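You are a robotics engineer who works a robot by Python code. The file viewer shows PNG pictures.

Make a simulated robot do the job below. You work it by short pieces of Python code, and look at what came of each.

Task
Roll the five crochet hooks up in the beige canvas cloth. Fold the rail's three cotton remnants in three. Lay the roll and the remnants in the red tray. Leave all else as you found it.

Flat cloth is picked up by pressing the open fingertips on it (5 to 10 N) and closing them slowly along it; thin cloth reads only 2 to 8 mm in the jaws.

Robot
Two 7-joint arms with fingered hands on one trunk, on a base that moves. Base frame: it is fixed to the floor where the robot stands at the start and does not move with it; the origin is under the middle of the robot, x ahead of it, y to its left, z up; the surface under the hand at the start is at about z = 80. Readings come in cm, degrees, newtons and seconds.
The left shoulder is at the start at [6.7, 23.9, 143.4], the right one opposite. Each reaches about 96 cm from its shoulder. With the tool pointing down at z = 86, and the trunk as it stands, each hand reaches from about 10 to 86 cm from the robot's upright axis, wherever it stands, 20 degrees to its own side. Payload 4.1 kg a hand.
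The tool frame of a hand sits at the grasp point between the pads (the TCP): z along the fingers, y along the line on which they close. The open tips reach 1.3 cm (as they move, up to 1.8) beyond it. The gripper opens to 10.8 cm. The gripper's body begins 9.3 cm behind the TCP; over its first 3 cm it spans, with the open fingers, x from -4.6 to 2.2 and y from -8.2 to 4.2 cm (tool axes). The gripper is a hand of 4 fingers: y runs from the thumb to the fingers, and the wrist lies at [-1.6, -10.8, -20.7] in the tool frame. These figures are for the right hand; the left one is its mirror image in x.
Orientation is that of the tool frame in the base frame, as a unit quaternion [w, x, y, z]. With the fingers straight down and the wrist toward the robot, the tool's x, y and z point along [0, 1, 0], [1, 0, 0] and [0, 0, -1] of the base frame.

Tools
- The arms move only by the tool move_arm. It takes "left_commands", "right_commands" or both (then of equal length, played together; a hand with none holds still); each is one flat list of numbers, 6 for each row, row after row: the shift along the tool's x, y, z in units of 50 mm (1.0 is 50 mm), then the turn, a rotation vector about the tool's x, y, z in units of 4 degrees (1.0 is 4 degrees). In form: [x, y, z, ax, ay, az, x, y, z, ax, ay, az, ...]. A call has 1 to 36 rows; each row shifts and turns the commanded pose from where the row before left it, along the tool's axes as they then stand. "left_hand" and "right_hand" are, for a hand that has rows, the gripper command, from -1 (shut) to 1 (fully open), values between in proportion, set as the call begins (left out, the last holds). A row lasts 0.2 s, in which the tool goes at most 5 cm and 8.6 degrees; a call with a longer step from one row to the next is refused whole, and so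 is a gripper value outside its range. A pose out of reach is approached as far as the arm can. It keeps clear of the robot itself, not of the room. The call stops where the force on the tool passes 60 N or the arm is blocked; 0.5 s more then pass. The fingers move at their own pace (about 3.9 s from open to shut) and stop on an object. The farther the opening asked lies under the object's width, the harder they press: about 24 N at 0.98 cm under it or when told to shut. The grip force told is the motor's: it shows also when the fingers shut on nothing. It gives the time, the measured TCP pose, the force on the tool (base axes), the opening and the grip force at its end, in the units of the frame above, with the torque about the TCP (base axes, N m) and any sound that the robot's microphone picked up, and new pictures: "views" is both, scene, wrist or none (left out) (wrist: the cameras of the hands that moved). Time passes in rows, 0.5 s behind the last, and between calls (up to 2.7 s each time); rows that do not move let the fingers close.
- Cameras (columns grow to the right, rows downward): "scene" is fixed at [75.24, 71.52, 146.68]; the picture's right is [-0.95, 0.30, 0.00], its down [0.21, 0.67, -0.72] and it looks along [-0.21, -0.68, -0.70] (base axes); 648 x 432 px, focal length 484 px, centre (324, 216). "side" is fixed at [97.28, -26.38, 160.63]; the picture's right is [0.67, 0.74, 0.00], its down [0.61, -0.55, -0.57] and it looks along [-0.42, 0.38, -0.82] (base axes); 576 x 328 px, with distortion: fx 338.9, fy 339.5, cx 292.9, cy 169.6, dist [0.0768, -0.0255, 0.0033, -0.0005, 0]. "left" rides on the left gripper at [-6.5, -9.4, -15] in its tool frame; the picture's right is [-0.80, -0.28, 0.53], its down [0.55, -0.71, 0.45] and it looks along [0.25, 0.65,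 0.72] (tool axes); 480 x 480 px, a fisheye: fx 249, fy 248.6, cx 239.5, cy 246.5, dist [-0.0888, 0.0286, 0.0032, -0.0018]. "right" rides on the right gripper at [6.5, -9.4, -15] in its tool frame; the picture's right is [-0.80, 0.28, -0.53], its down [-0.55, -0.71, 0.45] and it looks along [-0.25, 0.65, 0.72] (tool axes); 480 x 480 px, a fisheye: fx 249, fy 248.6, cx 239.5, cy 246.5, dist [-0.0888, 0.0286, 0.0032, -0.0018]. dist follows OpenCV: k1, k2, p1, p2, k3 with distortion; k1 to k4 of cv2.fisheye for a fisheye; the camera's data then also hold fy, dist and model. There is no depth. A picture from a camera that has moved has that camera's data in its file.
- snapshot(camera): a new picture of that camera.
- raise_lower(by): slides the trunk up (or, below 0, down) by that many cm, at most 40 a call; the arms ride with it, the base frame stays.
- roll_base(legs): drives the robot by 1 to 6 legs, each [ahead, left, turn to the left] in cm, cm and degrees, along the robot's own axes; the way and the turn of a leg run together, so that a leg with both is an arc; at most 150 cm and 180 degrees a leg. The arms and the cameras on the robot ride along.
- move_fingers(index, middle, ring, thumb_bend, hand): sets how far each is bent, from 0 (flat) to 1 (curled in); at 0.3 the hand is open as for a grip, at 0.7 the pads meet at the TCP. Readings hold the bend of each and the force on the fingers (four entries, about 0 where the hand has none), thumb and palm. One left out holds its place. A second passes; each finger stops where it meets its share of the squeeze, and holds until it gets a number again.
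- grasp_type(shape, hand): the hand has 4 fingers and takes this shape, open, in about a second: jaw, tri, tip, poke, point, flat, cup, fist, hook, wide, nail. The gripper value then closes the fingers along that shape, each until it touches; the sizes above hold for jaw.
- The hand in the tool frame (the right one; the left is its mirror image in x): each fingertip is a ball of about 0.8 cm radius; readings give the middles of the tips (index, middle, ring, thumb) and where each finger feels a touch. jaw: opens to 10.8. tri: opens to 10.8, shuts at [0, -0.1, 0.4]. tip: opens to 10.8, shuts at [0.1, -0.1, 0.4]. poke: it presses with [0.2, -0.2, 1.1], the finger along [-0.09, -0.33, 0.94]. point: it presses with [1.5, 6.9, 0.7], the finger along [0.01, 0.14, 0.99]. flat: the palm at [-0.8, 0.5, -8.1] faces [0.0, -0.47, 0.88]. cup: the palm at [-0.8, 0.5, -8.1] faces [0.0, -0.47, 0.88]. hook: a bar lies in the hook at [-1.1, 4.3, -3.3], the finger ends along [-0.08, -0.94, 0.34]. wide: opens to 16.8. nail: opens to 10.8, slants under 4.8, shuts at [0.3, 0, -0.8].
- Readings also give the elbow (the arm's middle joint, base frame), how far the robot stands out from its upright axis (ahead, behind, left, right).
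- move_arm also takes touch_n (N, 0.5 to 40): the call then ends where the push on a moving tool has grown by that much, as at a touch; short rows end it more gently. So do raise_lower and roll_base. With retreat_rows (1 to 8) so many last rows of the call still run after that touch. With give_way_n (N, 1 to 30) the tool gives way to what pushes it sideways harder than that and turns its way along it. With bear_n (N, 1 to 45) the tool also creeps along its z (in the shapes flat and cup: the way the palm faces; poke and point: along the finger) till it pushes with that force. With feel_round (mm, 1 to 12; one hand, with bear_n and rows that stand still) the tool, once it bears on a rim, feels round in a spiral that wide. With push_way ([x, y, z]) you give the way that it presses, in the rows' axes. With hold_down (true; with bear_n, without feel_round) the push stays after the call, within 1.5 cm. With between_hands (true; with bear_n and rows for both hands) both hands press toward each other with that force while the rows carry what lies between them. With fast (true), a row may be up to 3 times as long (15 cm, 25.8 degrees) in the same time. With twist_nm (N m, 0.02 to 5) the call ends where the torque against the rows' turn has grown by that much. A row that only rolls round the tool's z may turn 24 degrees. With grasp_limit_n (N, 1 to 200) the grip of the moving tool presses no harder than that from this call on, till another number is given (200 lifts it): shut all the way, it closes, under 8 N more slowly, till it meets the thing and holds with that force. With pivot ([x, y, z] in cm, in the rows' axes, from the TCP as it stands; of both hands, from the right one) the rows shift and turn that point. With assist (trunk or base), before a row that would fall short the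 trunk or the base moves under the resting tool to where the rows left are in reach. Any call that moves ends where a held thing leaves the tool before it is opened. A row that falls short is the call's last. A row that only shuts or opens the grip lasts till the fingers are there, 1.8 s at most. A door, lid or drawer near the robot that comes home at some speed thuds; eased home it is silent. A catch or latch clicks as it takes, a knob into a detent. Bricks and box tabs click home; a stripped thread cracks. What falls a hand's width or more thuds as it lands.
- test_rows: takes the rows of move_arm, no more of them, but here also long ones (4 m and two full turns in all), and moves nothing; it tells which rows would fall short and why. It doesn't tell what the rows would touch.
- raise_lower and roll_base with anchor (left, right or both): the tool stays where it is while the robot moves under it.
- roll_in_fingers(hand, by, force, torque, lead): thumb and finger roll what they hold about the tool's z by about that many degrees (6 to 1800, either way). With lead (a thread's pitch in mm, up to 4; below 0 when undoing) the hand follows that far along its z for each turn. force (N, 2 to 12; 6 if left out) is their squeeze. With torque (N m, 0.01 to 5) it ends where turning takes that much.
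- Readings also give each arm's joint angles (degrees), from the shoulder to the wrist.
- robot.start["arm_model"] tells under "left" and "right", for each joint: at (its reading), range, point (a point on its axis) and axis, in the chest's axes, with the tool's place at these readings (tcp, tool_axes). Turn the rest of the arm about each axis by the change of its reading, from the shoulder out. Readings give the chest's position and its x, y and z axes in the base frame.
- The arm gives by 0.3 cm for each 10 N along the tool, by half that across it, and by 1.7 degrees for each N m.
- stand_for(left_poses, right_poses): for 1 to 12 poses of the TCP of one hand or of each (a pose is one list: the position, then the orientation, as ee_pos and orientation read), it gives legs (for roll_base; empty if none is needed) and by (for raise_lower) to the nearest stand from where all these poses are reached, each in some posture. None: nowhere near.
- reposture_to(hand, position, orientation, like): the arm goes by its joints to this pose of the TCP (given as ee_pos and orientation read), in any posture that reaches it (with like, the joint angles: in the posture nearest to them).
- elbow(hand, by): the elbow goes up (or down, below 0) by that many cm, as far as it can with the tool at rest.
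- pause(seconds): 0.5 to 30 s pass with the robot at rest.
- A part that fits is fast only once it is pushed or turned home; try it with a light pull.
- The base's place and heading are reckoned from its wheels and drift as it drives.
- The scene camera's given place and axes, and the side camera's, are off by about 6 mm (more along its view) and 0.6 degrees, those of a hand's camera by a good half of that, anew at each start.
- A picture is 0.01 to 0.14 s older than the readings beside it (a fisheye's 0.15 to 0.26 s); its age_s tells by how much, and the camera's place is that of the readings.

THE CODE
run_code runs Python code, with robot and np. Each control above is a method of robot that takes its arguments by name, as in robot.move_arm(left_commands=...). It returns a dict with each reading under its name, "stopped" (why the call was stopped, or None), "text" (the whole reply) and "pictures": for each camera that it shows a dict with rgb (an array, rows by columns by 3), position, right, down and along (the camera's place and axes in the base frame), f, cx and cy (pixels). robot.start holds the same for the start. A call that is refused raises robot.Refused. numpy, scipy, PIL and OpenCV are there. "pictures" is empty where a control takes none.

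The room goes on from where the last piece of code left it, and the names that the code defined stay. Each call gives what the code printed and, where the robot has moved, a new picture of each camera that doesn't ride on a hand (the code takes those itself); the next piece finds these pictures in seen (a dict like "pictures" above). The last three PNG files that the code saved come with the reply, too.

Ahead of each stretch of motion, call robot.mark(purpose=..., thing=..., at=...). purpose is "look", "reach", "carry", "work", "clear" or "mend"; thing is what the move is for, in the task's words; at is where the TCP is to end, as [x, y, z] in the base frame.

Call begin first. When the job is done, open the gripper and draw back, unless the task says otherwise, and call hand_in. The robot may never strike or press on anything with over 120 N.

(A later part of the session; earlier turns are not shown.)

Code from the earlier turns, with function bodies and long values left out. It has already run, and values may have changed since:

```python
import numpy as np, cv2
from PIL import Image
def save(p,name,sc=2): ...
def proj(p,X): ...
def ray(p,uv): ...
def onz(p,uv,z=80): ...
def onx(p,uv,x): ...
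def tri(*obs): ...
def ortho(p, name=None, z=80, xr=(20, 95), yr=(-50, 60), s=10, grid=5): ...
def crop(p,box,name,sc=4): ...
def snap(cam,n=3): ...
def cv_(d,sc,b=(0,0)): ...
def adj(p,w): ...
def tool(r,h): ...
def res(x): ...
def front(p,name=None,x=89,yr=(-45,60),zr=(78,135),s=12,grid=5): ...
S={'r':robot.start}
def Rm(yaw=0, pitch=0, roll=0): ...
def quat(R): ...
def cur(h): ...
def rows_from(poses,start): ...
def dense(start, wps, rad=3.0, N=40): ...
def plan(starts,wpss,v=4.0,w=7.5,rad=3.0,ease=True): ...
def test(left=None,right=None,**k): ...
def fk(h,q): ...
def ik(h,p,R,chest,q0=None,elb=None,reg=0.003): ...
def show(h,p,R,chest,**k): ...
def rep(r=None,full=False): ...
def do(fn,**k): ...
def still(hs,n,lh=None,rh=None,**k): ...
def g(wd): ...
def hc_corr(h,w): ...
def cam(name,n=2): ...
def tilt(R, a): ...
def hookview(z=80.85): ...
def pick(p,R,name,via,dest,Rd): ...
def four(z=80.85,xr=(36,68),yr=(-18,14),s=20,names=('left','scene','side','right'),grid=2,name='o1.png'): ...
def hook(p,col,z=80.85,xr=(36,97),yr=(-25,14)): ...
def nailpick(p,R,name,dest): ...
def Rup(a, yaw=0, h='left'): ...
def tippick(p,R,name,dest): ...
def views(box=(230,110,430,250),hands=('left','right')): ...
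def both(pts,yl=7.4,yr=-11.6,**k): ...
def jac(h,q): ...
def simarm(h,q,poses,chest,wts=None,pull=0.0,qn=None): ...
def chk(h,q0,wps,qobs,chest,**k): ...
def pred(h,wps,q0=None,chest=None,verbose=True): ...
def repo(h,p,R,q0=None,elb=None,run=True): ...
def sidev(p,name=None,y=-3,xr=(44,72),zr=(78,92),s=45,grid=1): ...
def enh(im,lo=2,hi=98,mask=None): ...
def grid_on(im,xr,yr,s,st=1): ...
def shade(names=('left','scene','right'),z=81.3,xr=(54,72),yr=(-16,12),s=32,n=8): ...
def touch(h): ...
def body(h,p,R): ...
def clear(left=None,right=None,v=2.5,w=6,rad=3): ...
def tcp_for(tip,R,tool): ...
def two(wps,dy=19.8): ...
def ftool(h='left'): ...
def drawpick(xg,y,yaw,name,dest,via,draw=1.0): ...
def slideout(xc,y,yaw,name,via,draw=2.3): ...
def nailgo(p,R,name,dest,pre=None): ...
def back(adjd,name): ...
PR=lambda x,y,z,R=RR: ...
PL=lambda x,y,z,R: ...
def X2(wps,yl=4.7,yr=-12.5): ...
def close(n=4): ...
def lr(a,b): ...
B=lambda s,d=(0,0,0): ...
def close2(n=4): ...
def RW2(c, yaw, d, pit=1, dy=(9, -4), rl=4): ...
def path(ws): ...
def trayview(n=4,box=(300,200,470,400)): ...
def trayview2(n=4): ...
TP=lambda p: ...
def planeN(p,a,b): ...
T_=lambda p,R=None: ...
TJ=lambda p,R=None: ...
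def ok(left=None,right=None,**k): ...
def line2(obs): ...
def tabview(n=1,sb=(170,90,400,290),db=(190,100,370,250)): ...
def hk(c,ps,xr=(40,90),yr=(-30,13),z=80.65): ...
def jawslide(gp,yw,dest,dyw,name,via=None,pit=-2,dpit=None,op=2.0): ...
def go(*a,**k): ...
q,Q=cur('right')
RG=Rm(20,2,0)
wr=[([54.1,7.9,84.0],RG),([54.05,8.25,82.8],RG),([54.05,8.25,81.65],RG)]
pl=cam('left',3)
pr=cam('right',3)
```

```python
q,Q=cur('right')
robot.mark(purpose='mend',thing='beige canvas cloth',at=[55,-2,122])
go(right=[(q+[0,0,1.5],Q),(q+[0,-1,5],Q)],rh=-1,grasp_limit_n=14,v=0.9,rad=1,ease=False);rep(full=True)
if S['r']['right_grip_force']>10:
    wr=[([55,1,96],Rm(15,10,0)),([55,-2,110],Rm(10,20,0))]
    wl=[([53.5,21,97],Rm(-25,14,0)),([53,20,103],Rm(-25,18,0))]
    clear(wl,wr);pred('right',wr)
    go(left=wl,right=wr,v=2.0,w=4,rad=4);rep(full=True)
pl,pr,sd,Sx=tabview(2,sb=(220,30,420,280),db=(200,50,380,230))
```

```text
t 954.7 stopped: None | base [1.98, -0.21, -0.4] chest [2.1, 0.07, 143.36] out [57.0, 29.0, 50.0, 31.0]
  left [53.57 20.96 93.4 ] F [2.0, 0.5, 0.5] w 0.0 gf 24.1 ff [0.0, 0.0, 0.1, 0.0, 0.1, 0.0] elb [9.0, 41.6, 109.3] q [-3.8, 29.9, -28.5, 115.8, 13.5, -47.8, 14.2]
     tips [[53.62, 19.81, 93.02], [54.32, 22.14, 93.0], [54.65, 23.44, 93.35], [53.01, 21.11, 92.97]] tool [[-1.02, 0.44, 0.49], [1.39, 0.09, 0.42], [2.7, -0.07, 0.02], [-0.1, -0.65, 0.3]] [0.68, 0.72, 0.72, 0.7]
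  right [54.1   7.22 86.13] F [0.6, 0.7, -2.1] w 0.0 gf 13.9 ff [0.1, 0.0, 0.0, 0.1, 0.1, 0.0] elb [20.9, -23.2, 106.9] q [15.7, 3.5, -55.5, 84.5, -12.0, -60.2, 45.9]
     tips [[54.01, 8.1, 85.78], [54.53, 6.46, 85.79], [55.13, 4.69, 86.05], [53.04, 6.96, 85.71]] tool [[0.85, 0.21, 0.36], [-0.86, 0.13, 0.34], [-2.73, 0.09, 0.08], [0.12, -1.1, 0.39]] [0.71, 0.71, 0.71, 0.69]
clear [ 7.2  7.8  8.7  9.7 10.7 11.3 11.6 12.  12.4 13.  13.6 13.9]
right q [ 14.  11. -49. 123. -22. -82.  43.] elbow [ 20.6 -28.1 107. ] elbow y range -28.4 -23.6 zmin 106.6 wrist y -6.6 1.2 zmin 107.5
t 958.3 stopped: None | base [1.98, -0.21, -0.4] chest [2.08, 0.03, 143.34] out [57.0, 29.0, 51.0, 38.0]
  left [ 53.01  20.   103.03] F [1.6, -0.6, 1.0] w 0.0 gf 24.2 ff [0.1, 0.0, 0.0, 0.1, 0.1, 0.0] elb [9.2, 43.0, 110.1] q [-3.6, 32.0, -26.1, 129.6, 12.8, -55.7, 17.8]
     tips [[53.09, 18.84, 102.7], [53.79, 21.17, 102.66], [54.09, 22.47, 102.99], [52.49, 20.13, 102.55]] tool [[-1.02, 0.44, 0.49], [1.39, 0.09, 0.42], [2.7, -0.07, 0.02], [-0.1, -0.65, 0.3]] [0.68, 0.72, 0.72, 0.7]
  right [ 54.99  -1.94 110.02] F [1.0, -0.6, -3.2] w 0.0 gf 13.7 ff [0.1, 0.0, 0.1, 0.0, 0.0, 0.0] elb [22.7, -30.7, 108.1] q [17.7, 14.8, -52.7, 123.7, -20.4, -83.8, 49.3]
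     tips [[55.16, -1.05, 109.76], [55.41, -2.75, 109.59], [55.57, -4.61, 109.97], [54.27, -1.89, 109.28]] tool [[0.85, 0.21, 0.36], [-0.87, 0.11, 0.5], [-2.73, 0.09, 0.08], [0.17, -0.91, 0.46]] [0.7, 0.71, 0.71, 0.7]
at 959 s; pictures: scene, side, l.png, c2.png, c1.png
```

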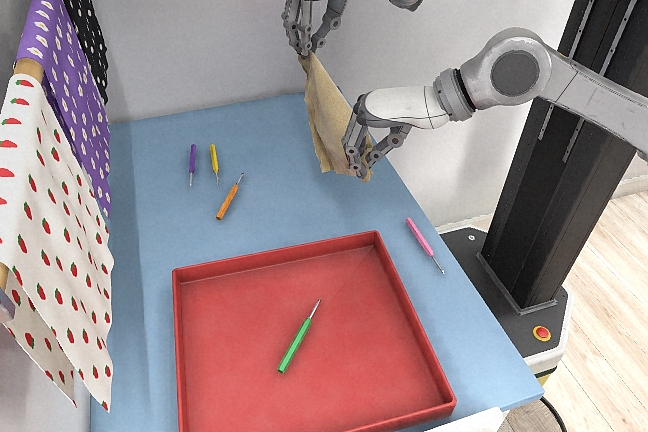

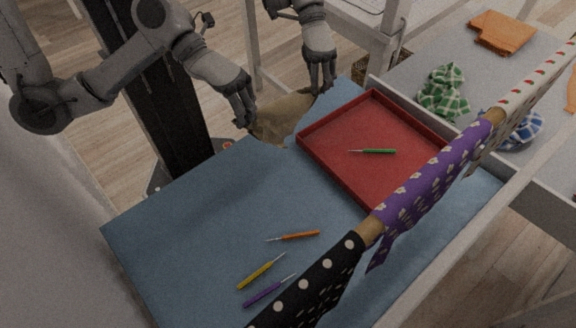

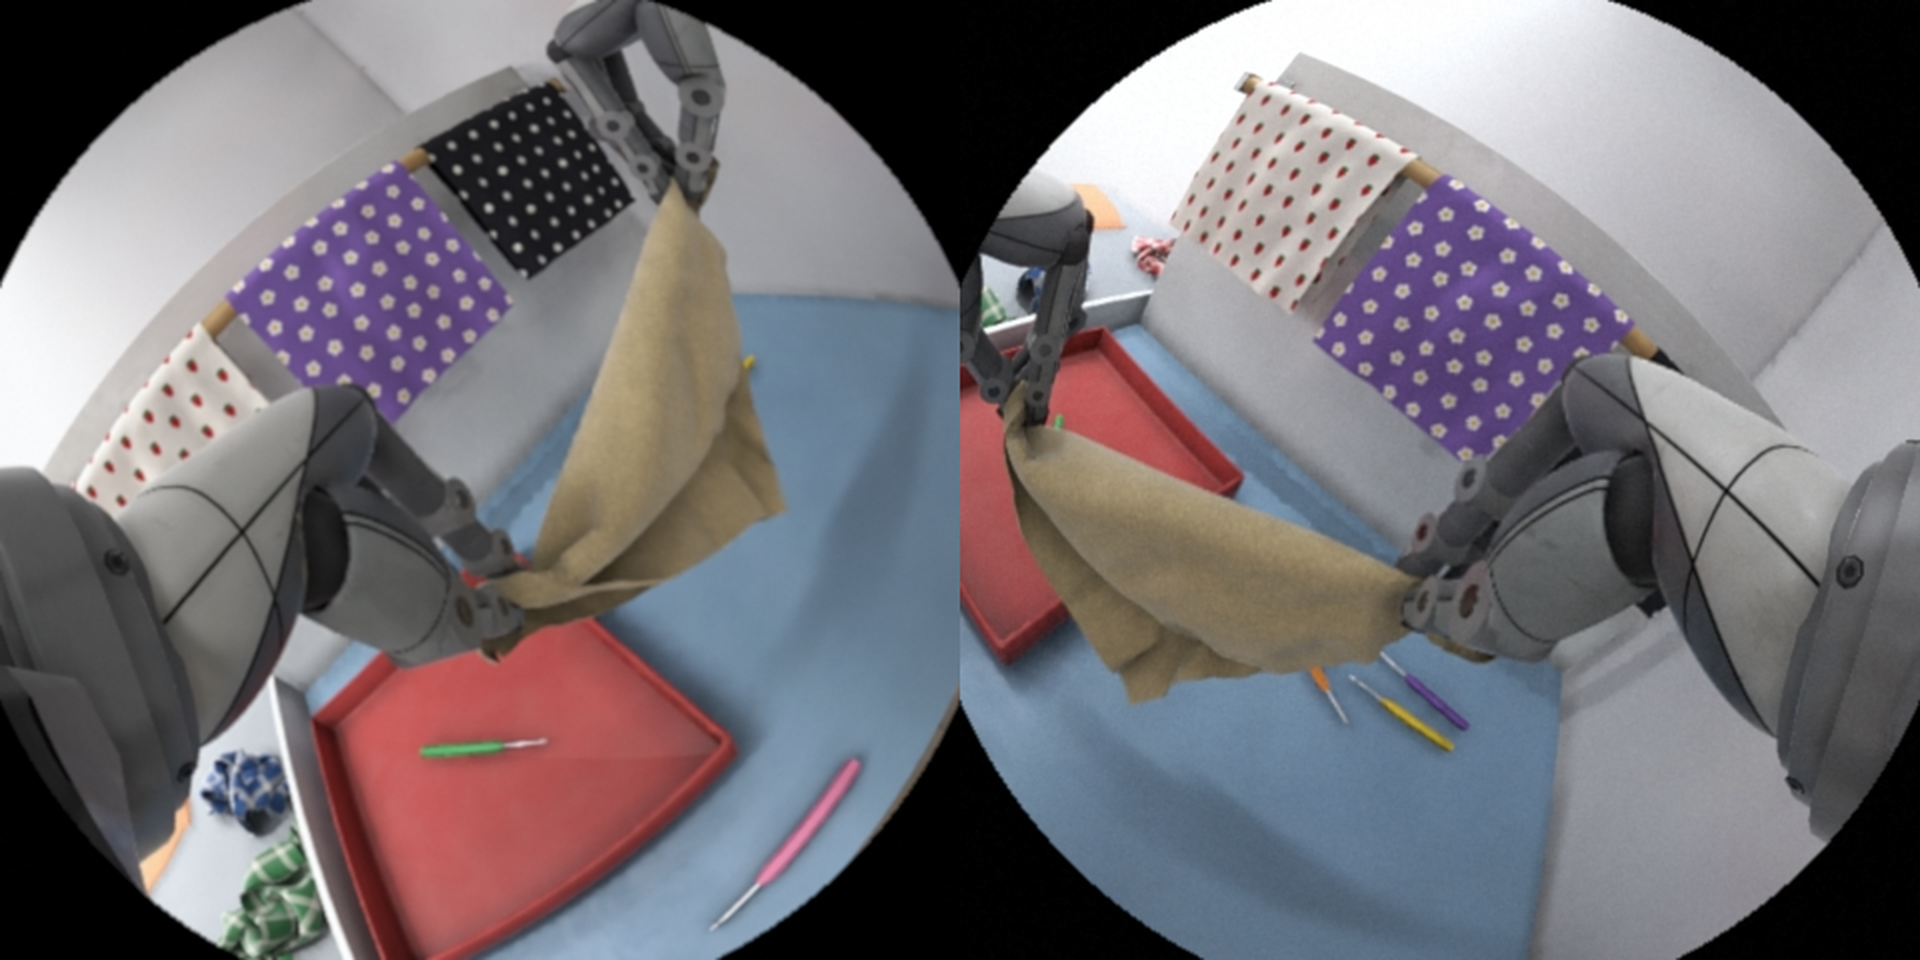

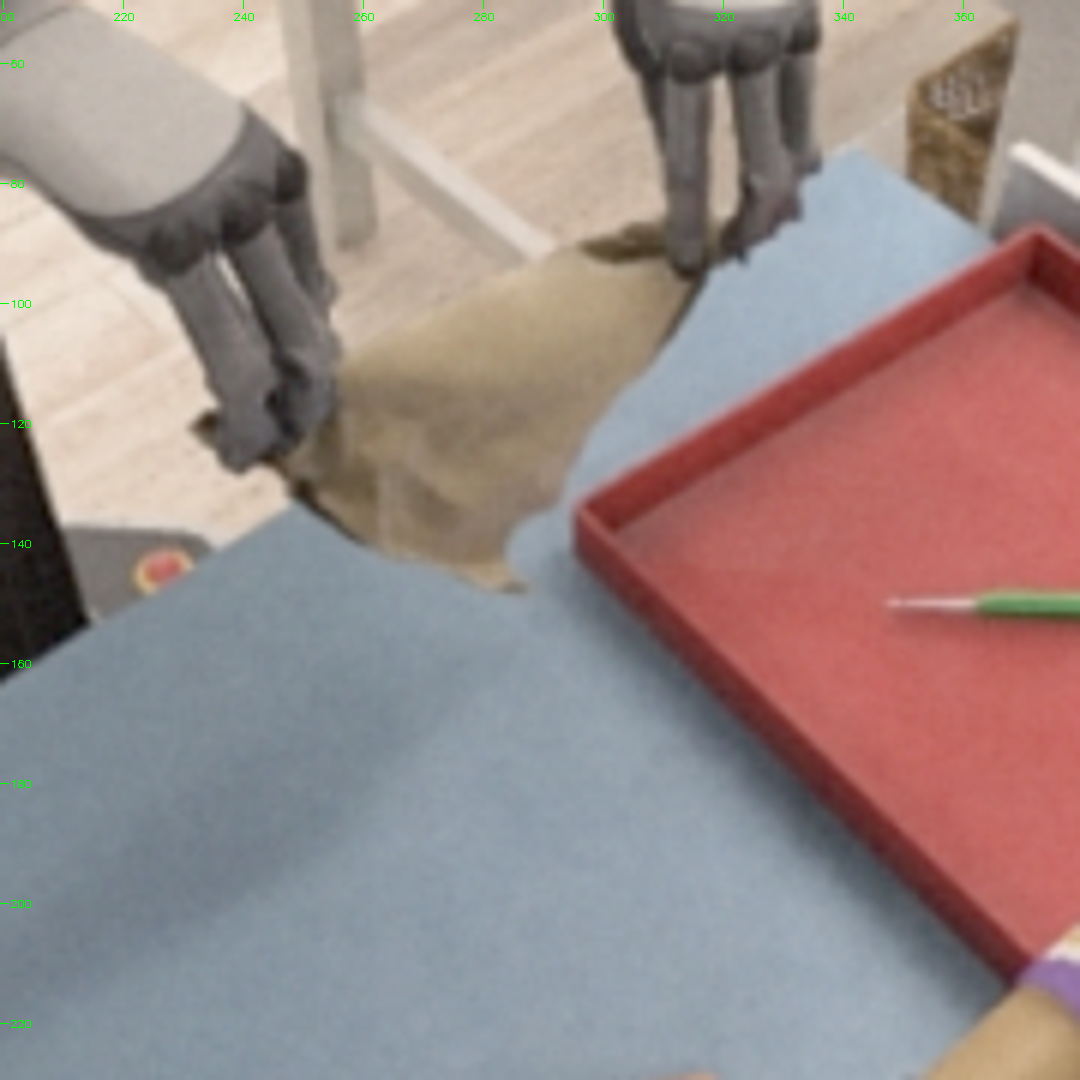

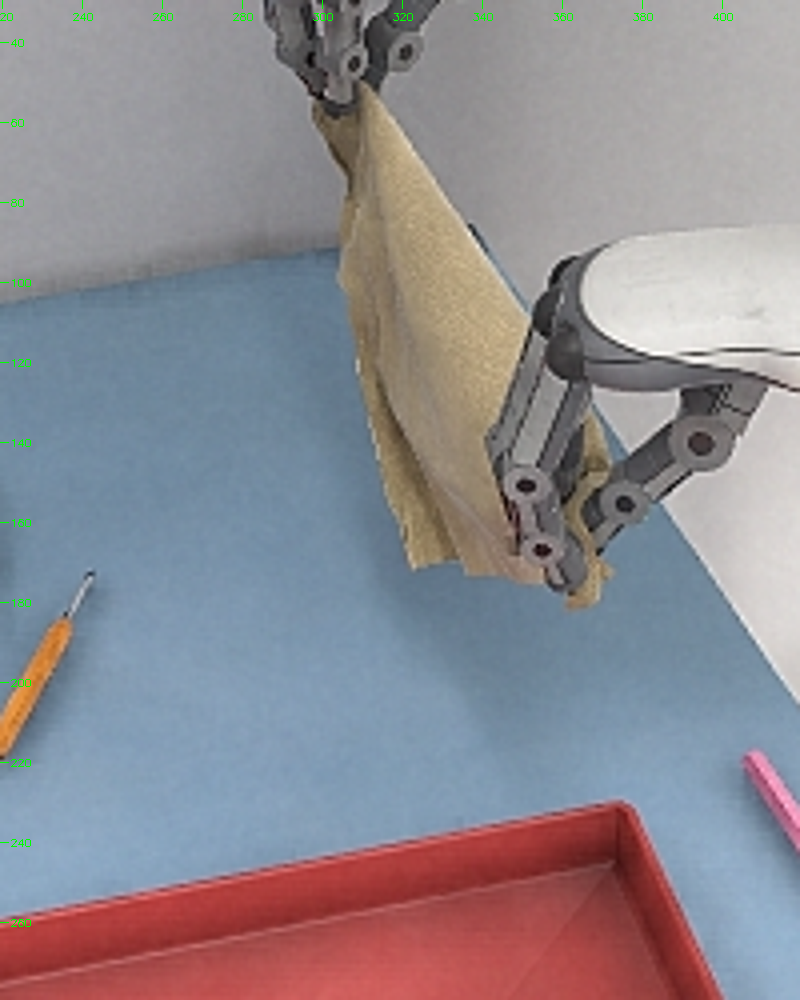

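```python
rep()
pl=cam('left',4);pr=cam('right',4);sd=cam('side',6);Sx=cam('scene',4)
print('c1',tri((pl,(393.5,256)),(pr,(87,350)),(Sx,(323,171.5))))
print('c2',tri((pr,(78,336)),(Sx,(336,173))))
crop(pl,(230,70,410,340),'l.png',5);crop(pr,(10,180,280,360),'c2.png',5)
```

```text
t 958.3 stopped: None | base [1.98, -0.21, -0.4] chest [2.08, 0.03, 143.34] out [57.0, 29.0, 51.0, 38.0]
  left [ 53.01  20.   103.03] F [1.6, -0.6, 1.0] w 0.0 gf 24.2 ff [0.1, 0.0, 0.0, 0.1, 0.1, 0.0] elb [9.2, 43.0, 110.1] q [-3.6, 32.0, -26.1, 129.6, 12.8, -55.7, 17.8]
  right [ 54.99  -1.94 110.02] F [1.0, -0.6, -3.2] w 0.0 gf 13.7 ff [0.1, 0.0, 0.1, 0.0, 0.0, 0.0] elb [22.7, -30.7, 108.1] q [17.7, 14.8, -52.7, 123.7, -20.4, -83.8, 49.3]
c1 (array([52.58,  4.92, 89.2 ]), [1.28, 1.59, 1.48])
c2 (array([52.21,  7.91, 90.59]), [0.41, 0.41])
at 961 s; pictures: l.png, c2.png
```

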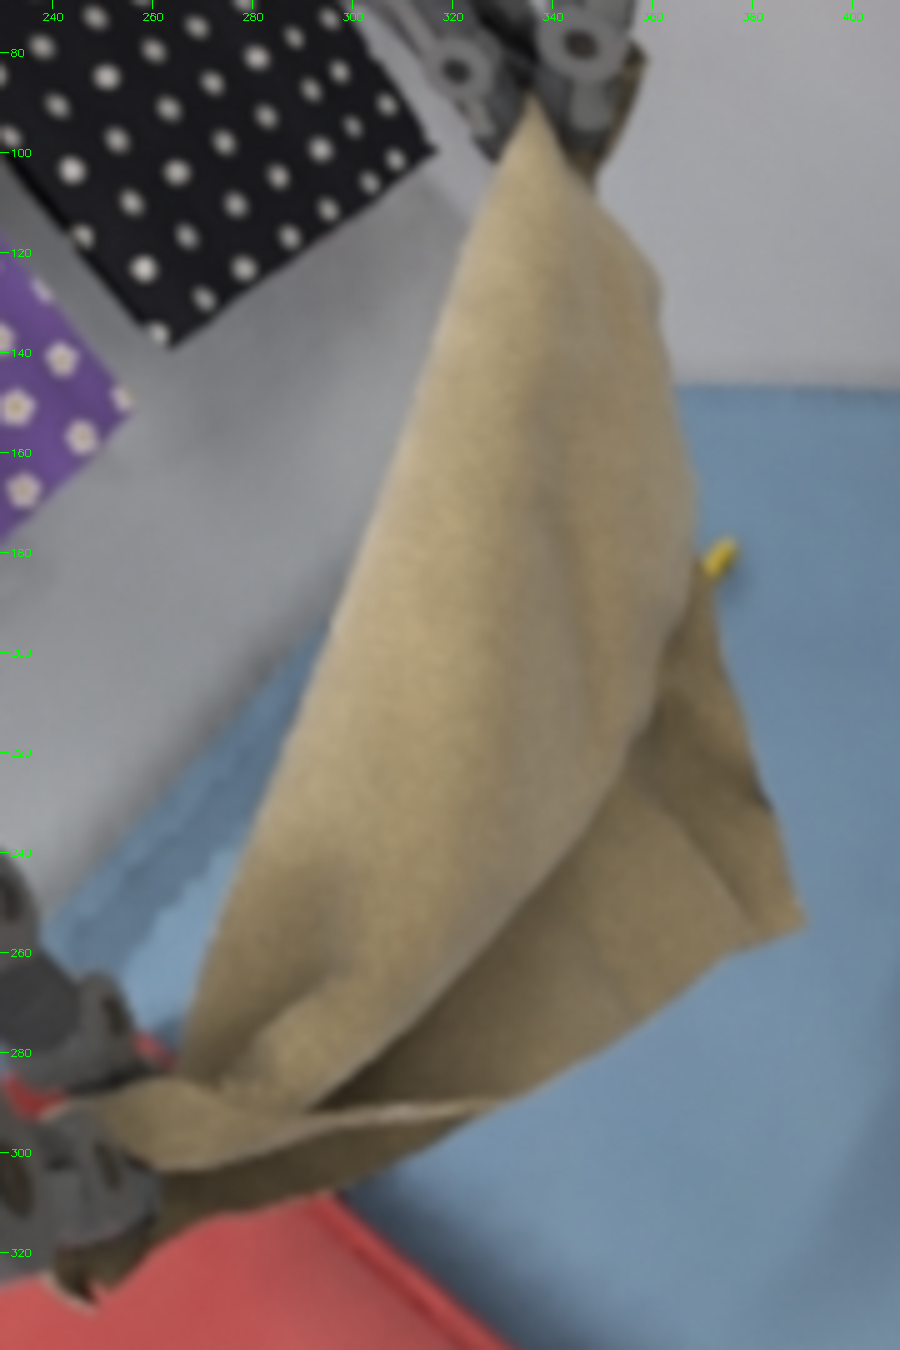

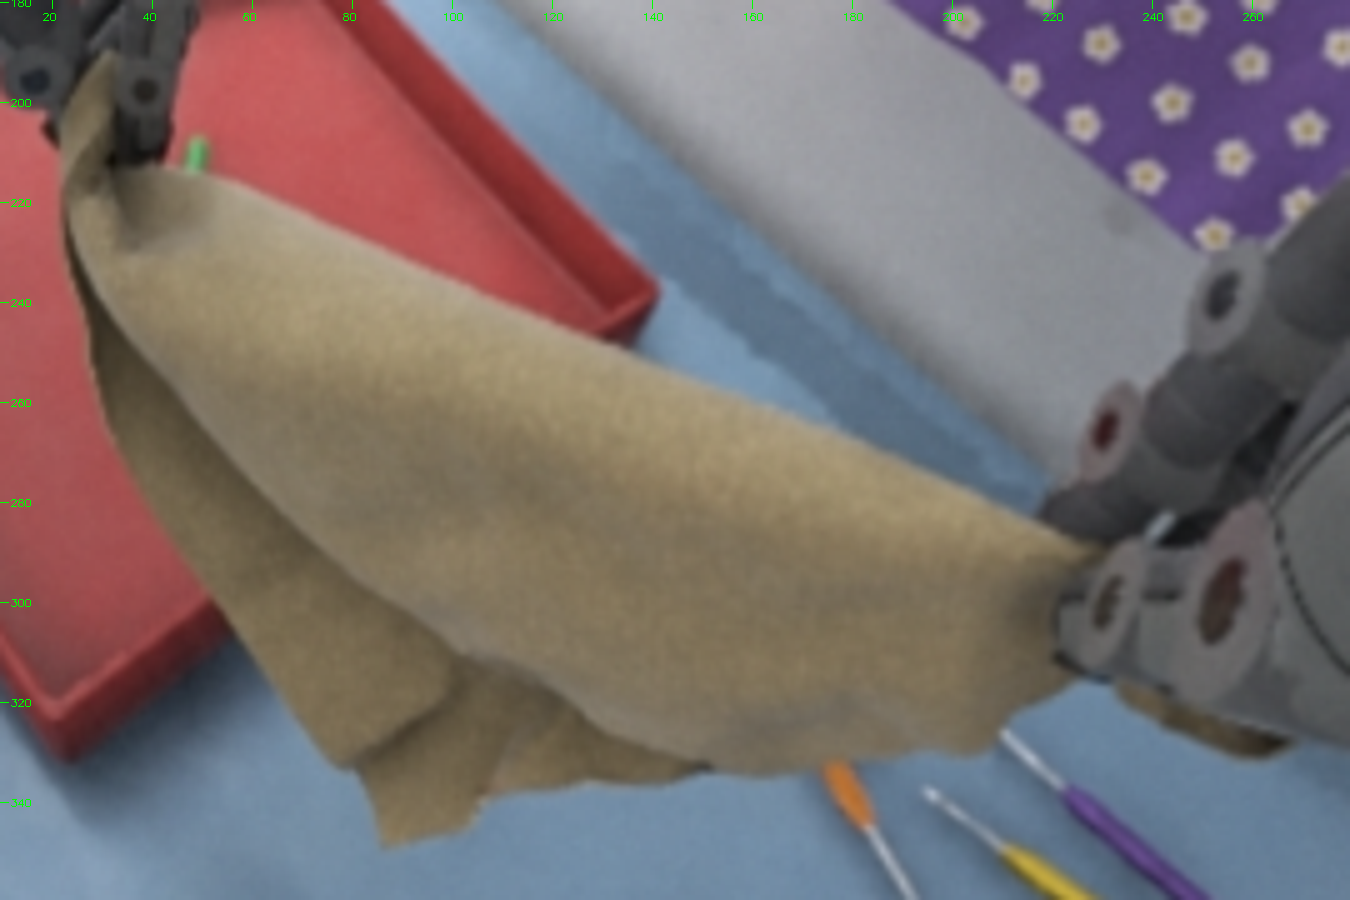

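```python
wr=[([55,-1.5,114],Rm(2,26,0)),([55,0,122],Rm(-6,38,0))]
wl=[([52.7,20.3,103.3],Rm(-25,18,0)),([50,23,104],Rm(-30,20,0))]
clear(wl,wr);pred('right',wr);print(test(wl,wr)['text'][:200])
robot.mark(purpose='mend',thing='beige canvas cloth',at=[55,0,122])
still(['left'],1,lh=g(3.5))
go(left=wl,right=wr,v=1.6,w=4,rad=4,hold=3);rep(full=True)
pl,pr,sd,Sx=tabview(2,sb=(220,0,420,250),db=(180,30,360,210))
```

```text
clear [13.5 13.2 13.8 14.8 15.6 16.1]
right q [ 25.   4. -57. 122. -47. -96.  54.] elbow [ 26.5 -22.9 109.1] elbow y range -29.8 -22.9 zmin 107.9 wrist y -5.8 0.6 zmin 126.4
every row is in reach
left fingertips at the last pose, as now bent (base frame): [[50.1, 21.7, 103.8], [50.9, 24.1, 103.7], [51.3, 25.3, 104.0], [49.5, 23.1, 103.5]]
right fingertips at the last pose
t 965.6 stopped: None | base [1.98, -0.21, -0.4] chest [2.08, 0.11, 143.37] out [55.0, 29.0, 56.0, 32.0]
  left [ 50.05  23.03 104.02] F [1.6, 0.7, 0.1] w 3.54 gf 0.1 ff [0.0, 0.0, 0.0, 0.0, 0.1, 0.0] elb [5.6, 47.7, 113.5] q [-9.3, 40.4, -23.0, 133.5, 20.7, -47.2, 13.9]
     tips [[51.76, 21.03, 104.45], [52.81, 22.61, 104.56], [53.51, 24.15, 105.0], [48.02, 24.34, 102.83]] tool [[-0.88, 2.47, 0.45], [1.01, 2.63, 0.4], [2.7, 2.63, -0.06], [0.12, -2.68, 0.28]] [0.57, 0.57, 0.57, 0.57]
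  right [5.4980e+01 1.2000e-01 1.2199e+02] F [0.4, -2.6, -1.2] w 0.0 gf 14.1 ff [0.0, 0.0, 0.1, 0.0, 0.1, 0.0] elb [28.0, -24.0, 109.8] q [27.1, 6.2, -59.7, 122.5, -45.5, -98.8, 56.2]
     tips [[55.45, 0.93, 121.84], [55.28, -0.79, 121.66], [54.82, -2.61, 121.98], [54.57, 0.33, 121.07]] tool [[0.85, 0.21, 0.36], [-0.87, 0.11, 0.5], [-2.73, 0.09, 0.08], [0.17, -0.91, 0.46]] [0.7, 0.71, 0.71, 0.7]
at 966 s; pictures: scene, side, l.png, c2.png, c1.png
```

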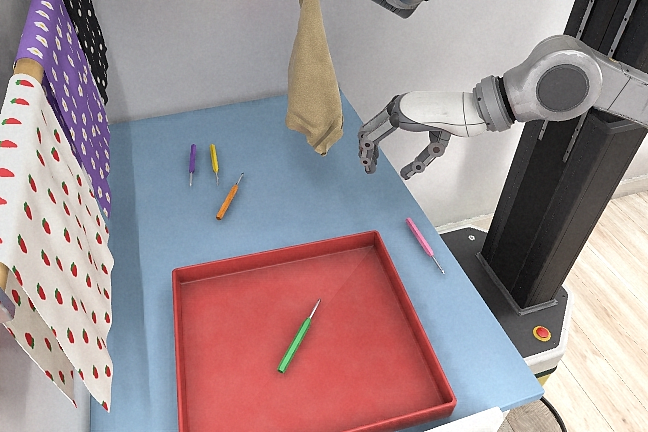

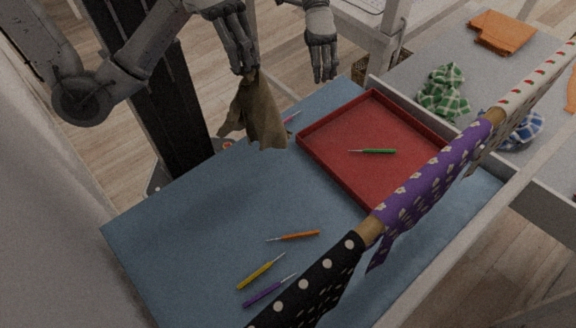

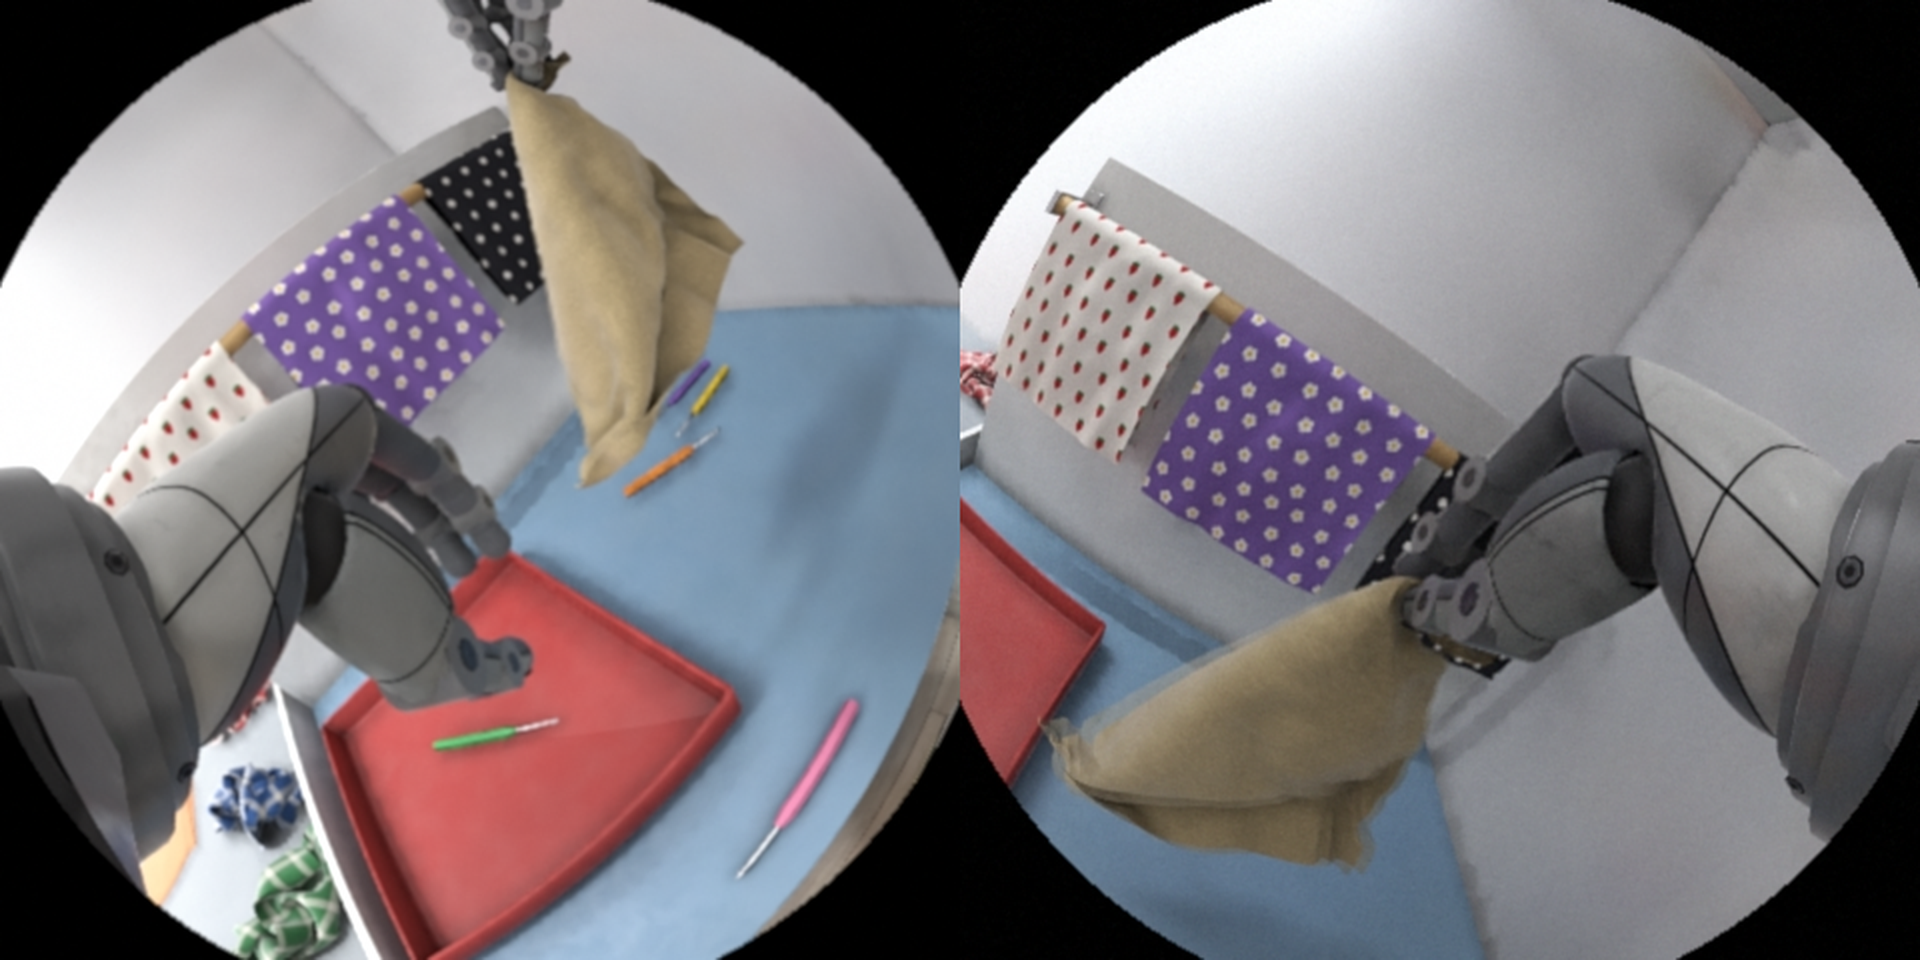

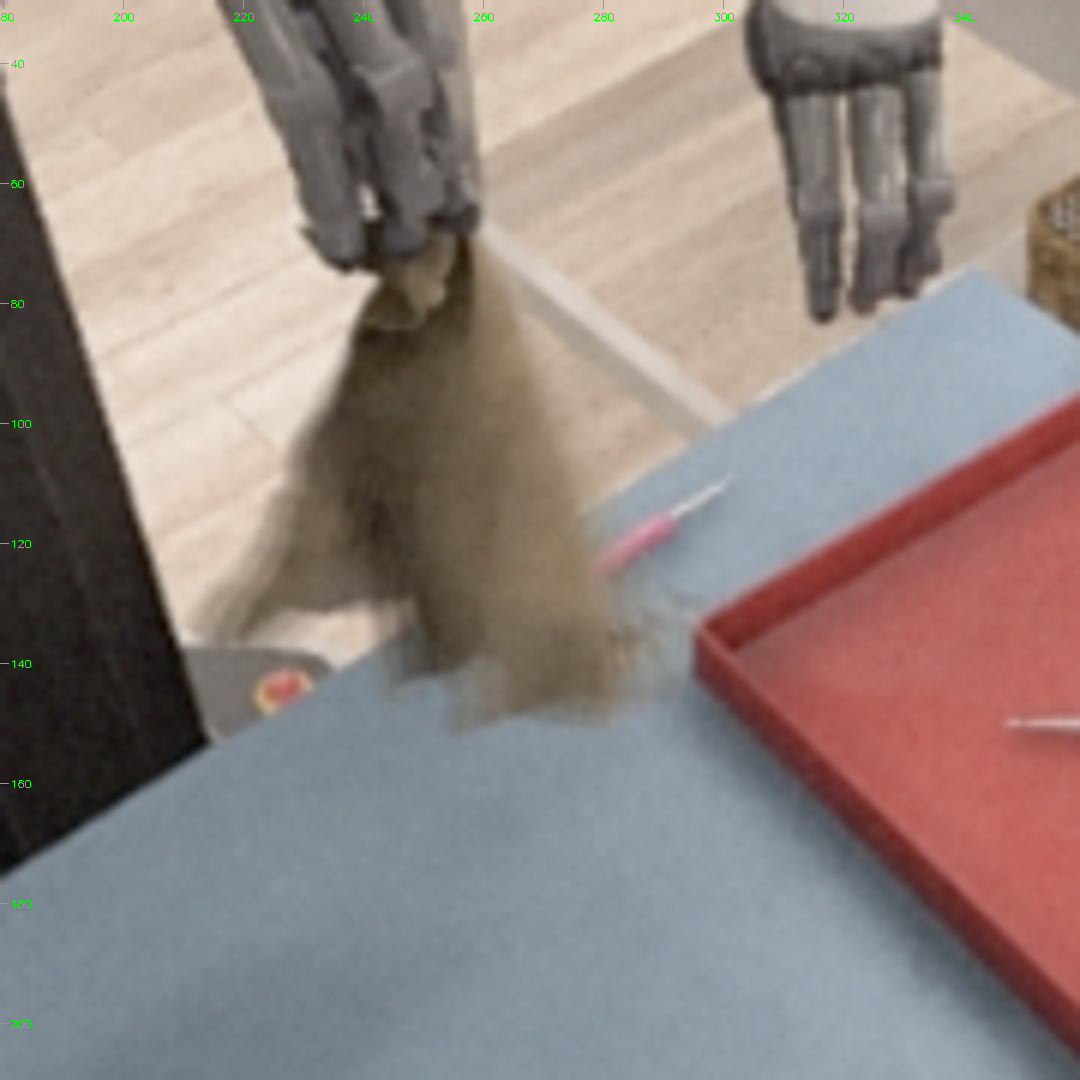

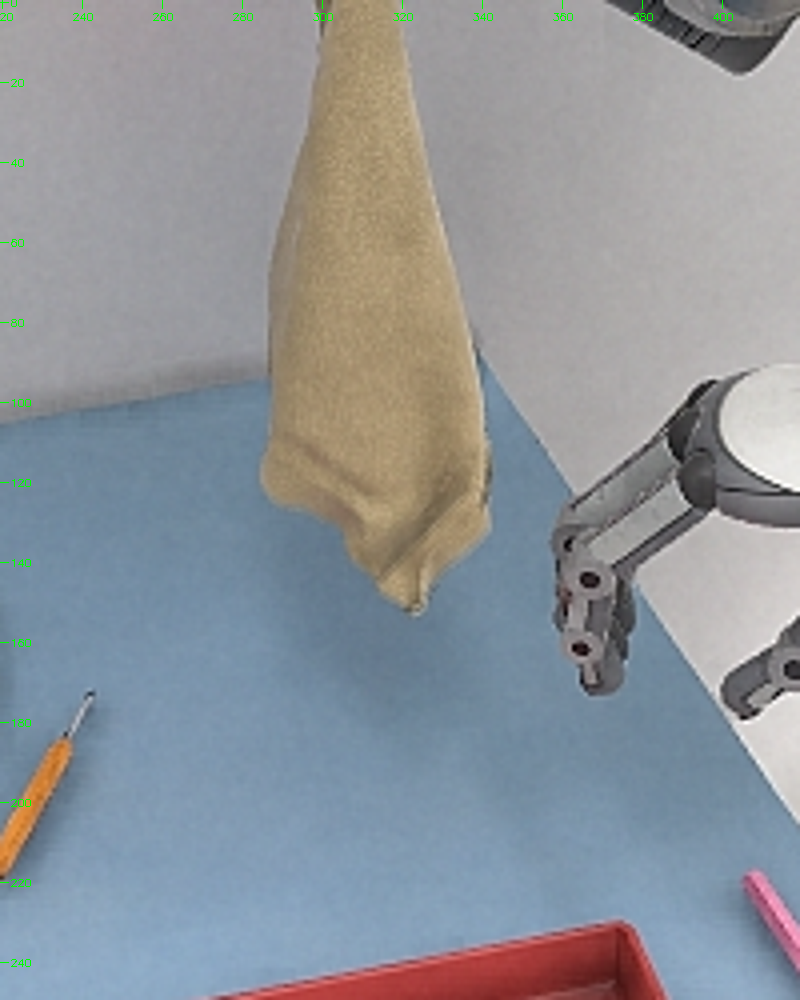

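```python
pl=cam('left',3);pr=cam('right',3);sd=cam('side',6);Sx=cam('scene',3)
crop(pl,(230,10,400,290),'l.png',5);crop(pr,(40,270,280,460),'c2.png',5)
q=dict(sd);q['rgb']=np.clip((sd['rgb']/255.)**0.6*330,0,255).astype(np.uint8);crop(q,(200,55,305,170),'c3.png',9)
a=Image.open('c3.png');crop(Sx,(260,0,370,180),'c1.png',6);b=Image.open('c1.png')
im=Image.new('RGB',(a.width+b.width,max(a.height,b.height)));im.paste(a,(0,0));im.paste(b,(a.width,0));im.save('c1.png')
Image.open('l.png').save('l.png');Image.open('c2.png').save('c2.png')
```

```text
at 970 s; pictures: c1.png, l.png, c2.png
```

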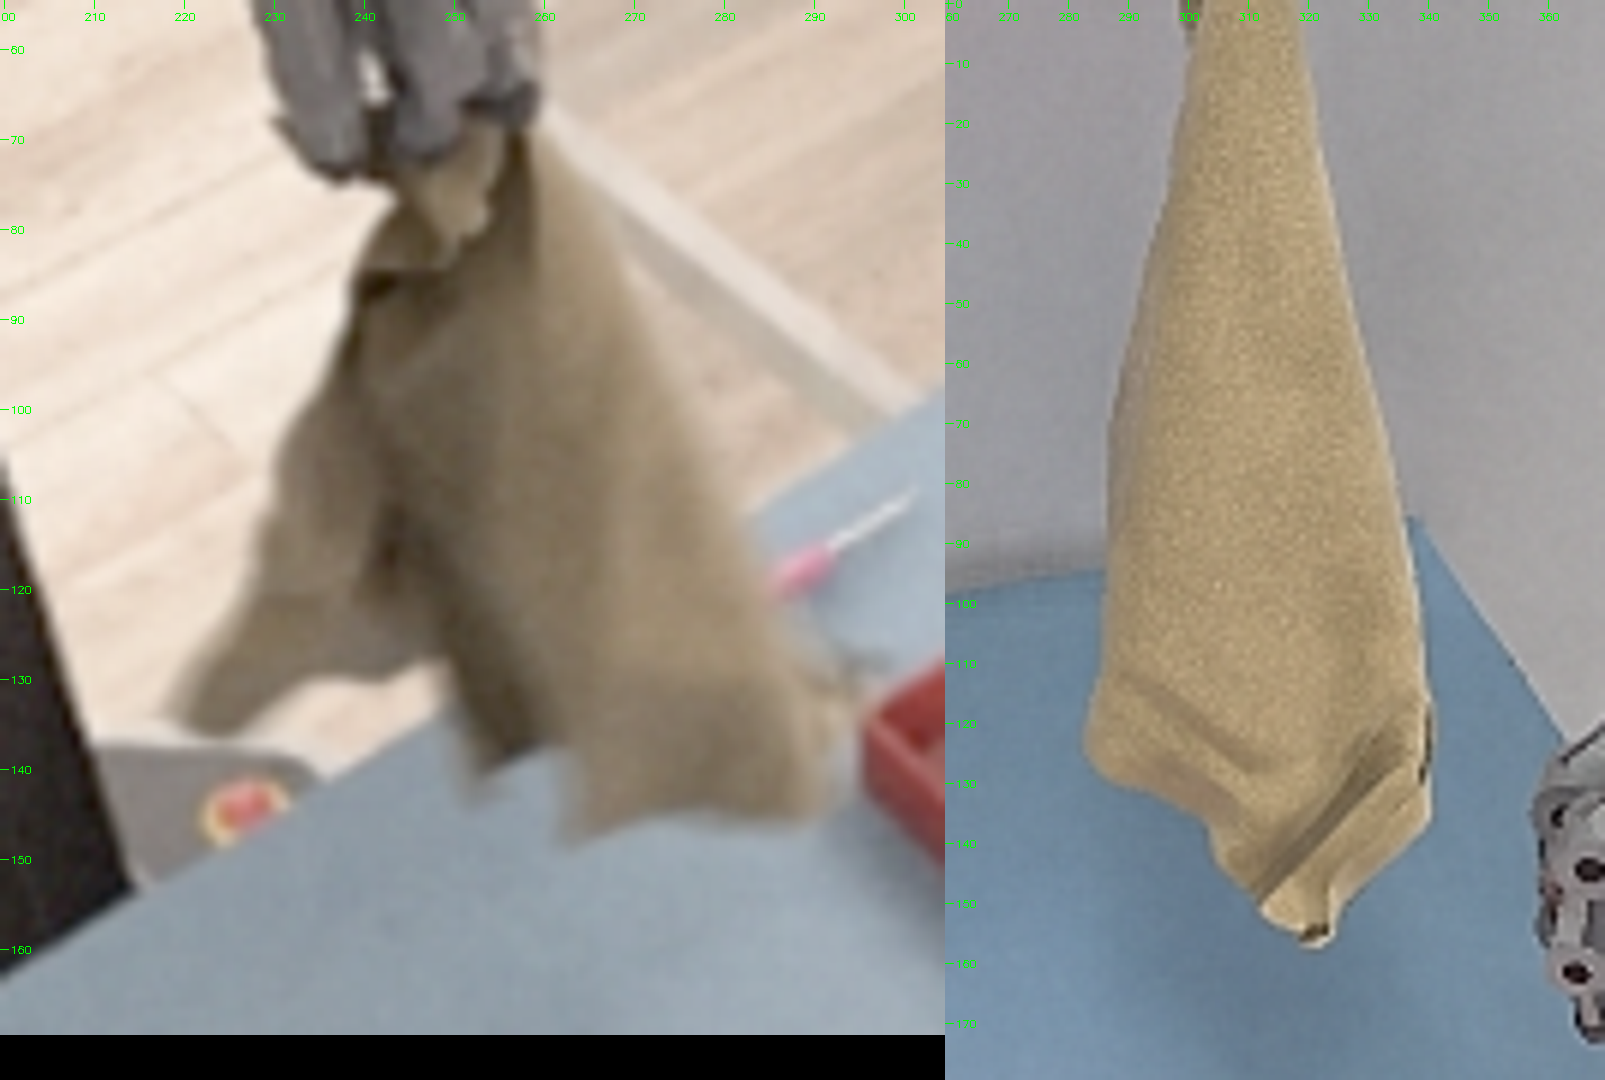

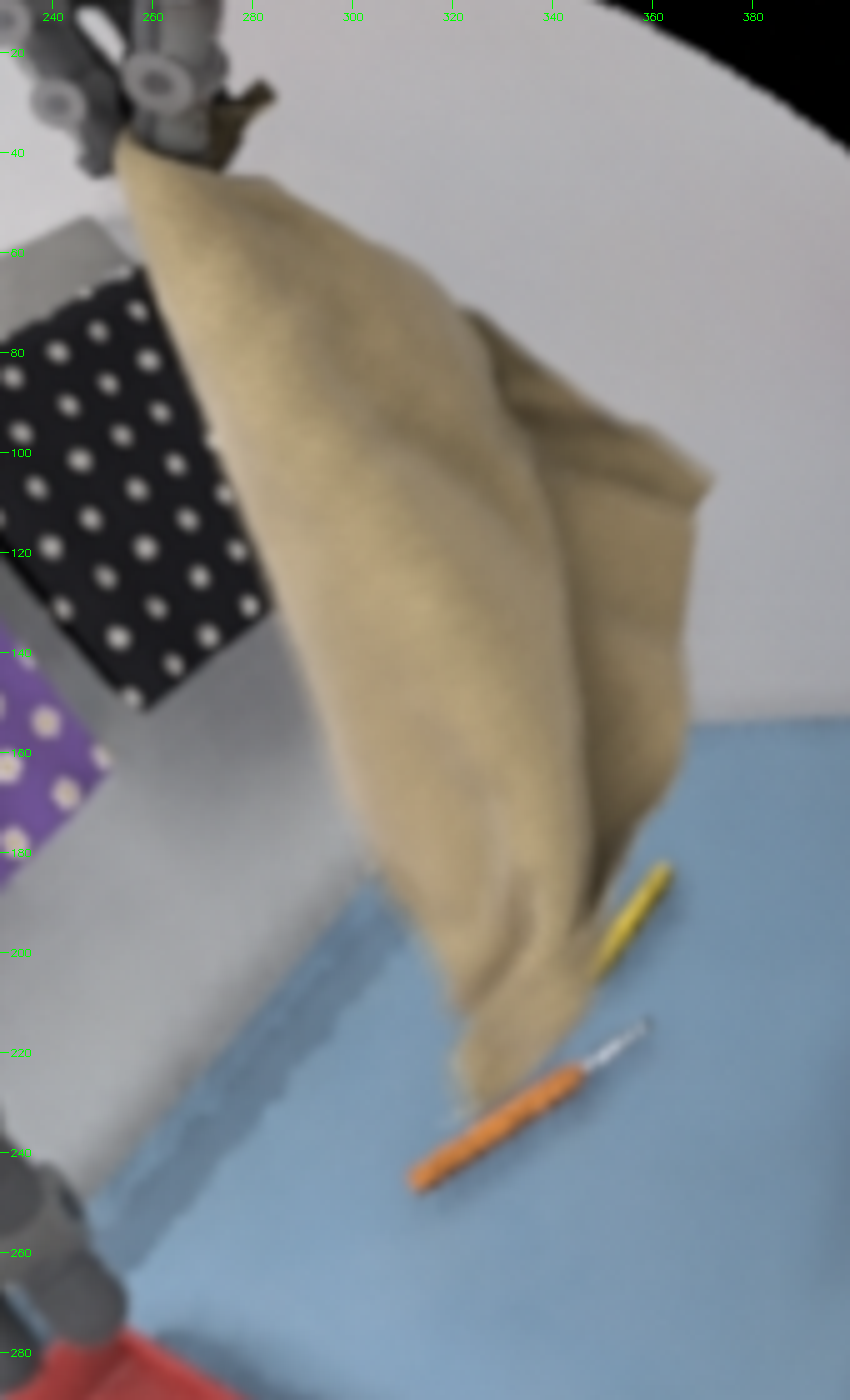

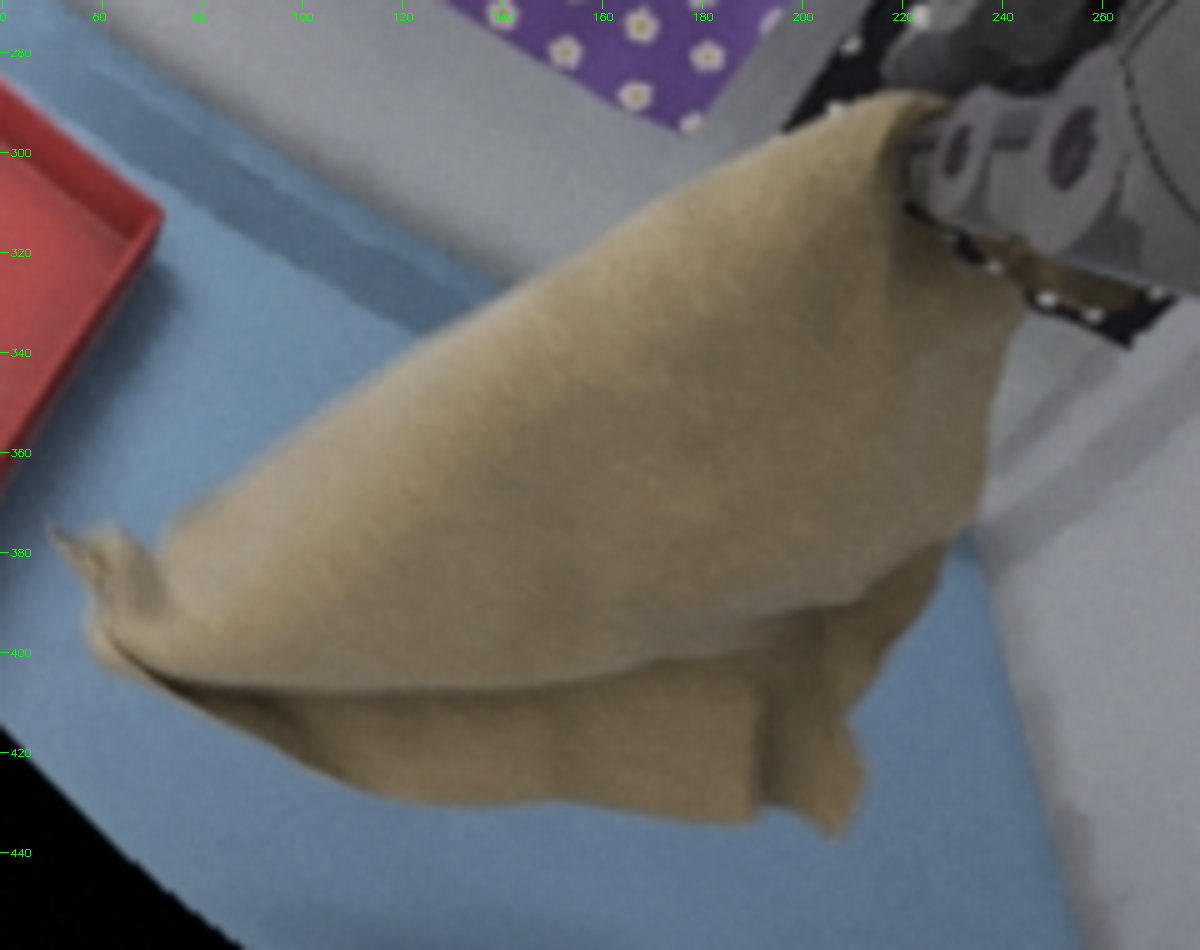

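```python
pl=cam('left',1);pr=cam('right',1);sd=cam('side',2);Sx=cam('scene',1)
P=cur('right')[0]
def T(n,*o):
    X,e=tri(*o);print(n,X,e,'d',np.linalg.norm(X-P).round(1))
T('side corner',(pl,(372,105)),(pr,(207,437)),(sd,(218,135)))
T('low',(pl,(322,233)),(pr,(50,375)),(Sx,(322,155)))
T('far',(sd,(262,149)),(Sx,(284,126)));T('far2',(sd,(288,146)),(Sx,(284,126)))
q=dict(sd);q['rgb']=np.clip((sd['rgb']/255.)**0.6*330,0,255).astype(np.uint8);crop(q,(200,55,305,170),'c1.png',9)
crop(pl,(230,10,400,290),'l.png',4);crop(pr,(40,270,280,460),'c2.png',4)
```

```text
side corner [ 51.33  -7.37 105.68] [0.41, 0.43, 0.23] d 18.3
low [55.75 10.94 97.71] [0.77, 0.71, 0.44] d 26.6
far [5.817e+01 3.000e-02 9.848e+01] [1.98, 1.98] d 23.7
far2 [ 60.55   4.29 100.34] [0.2, 0.2] d 22.7
at 972 s; pictures: c1.png, l.png, c2.png
```

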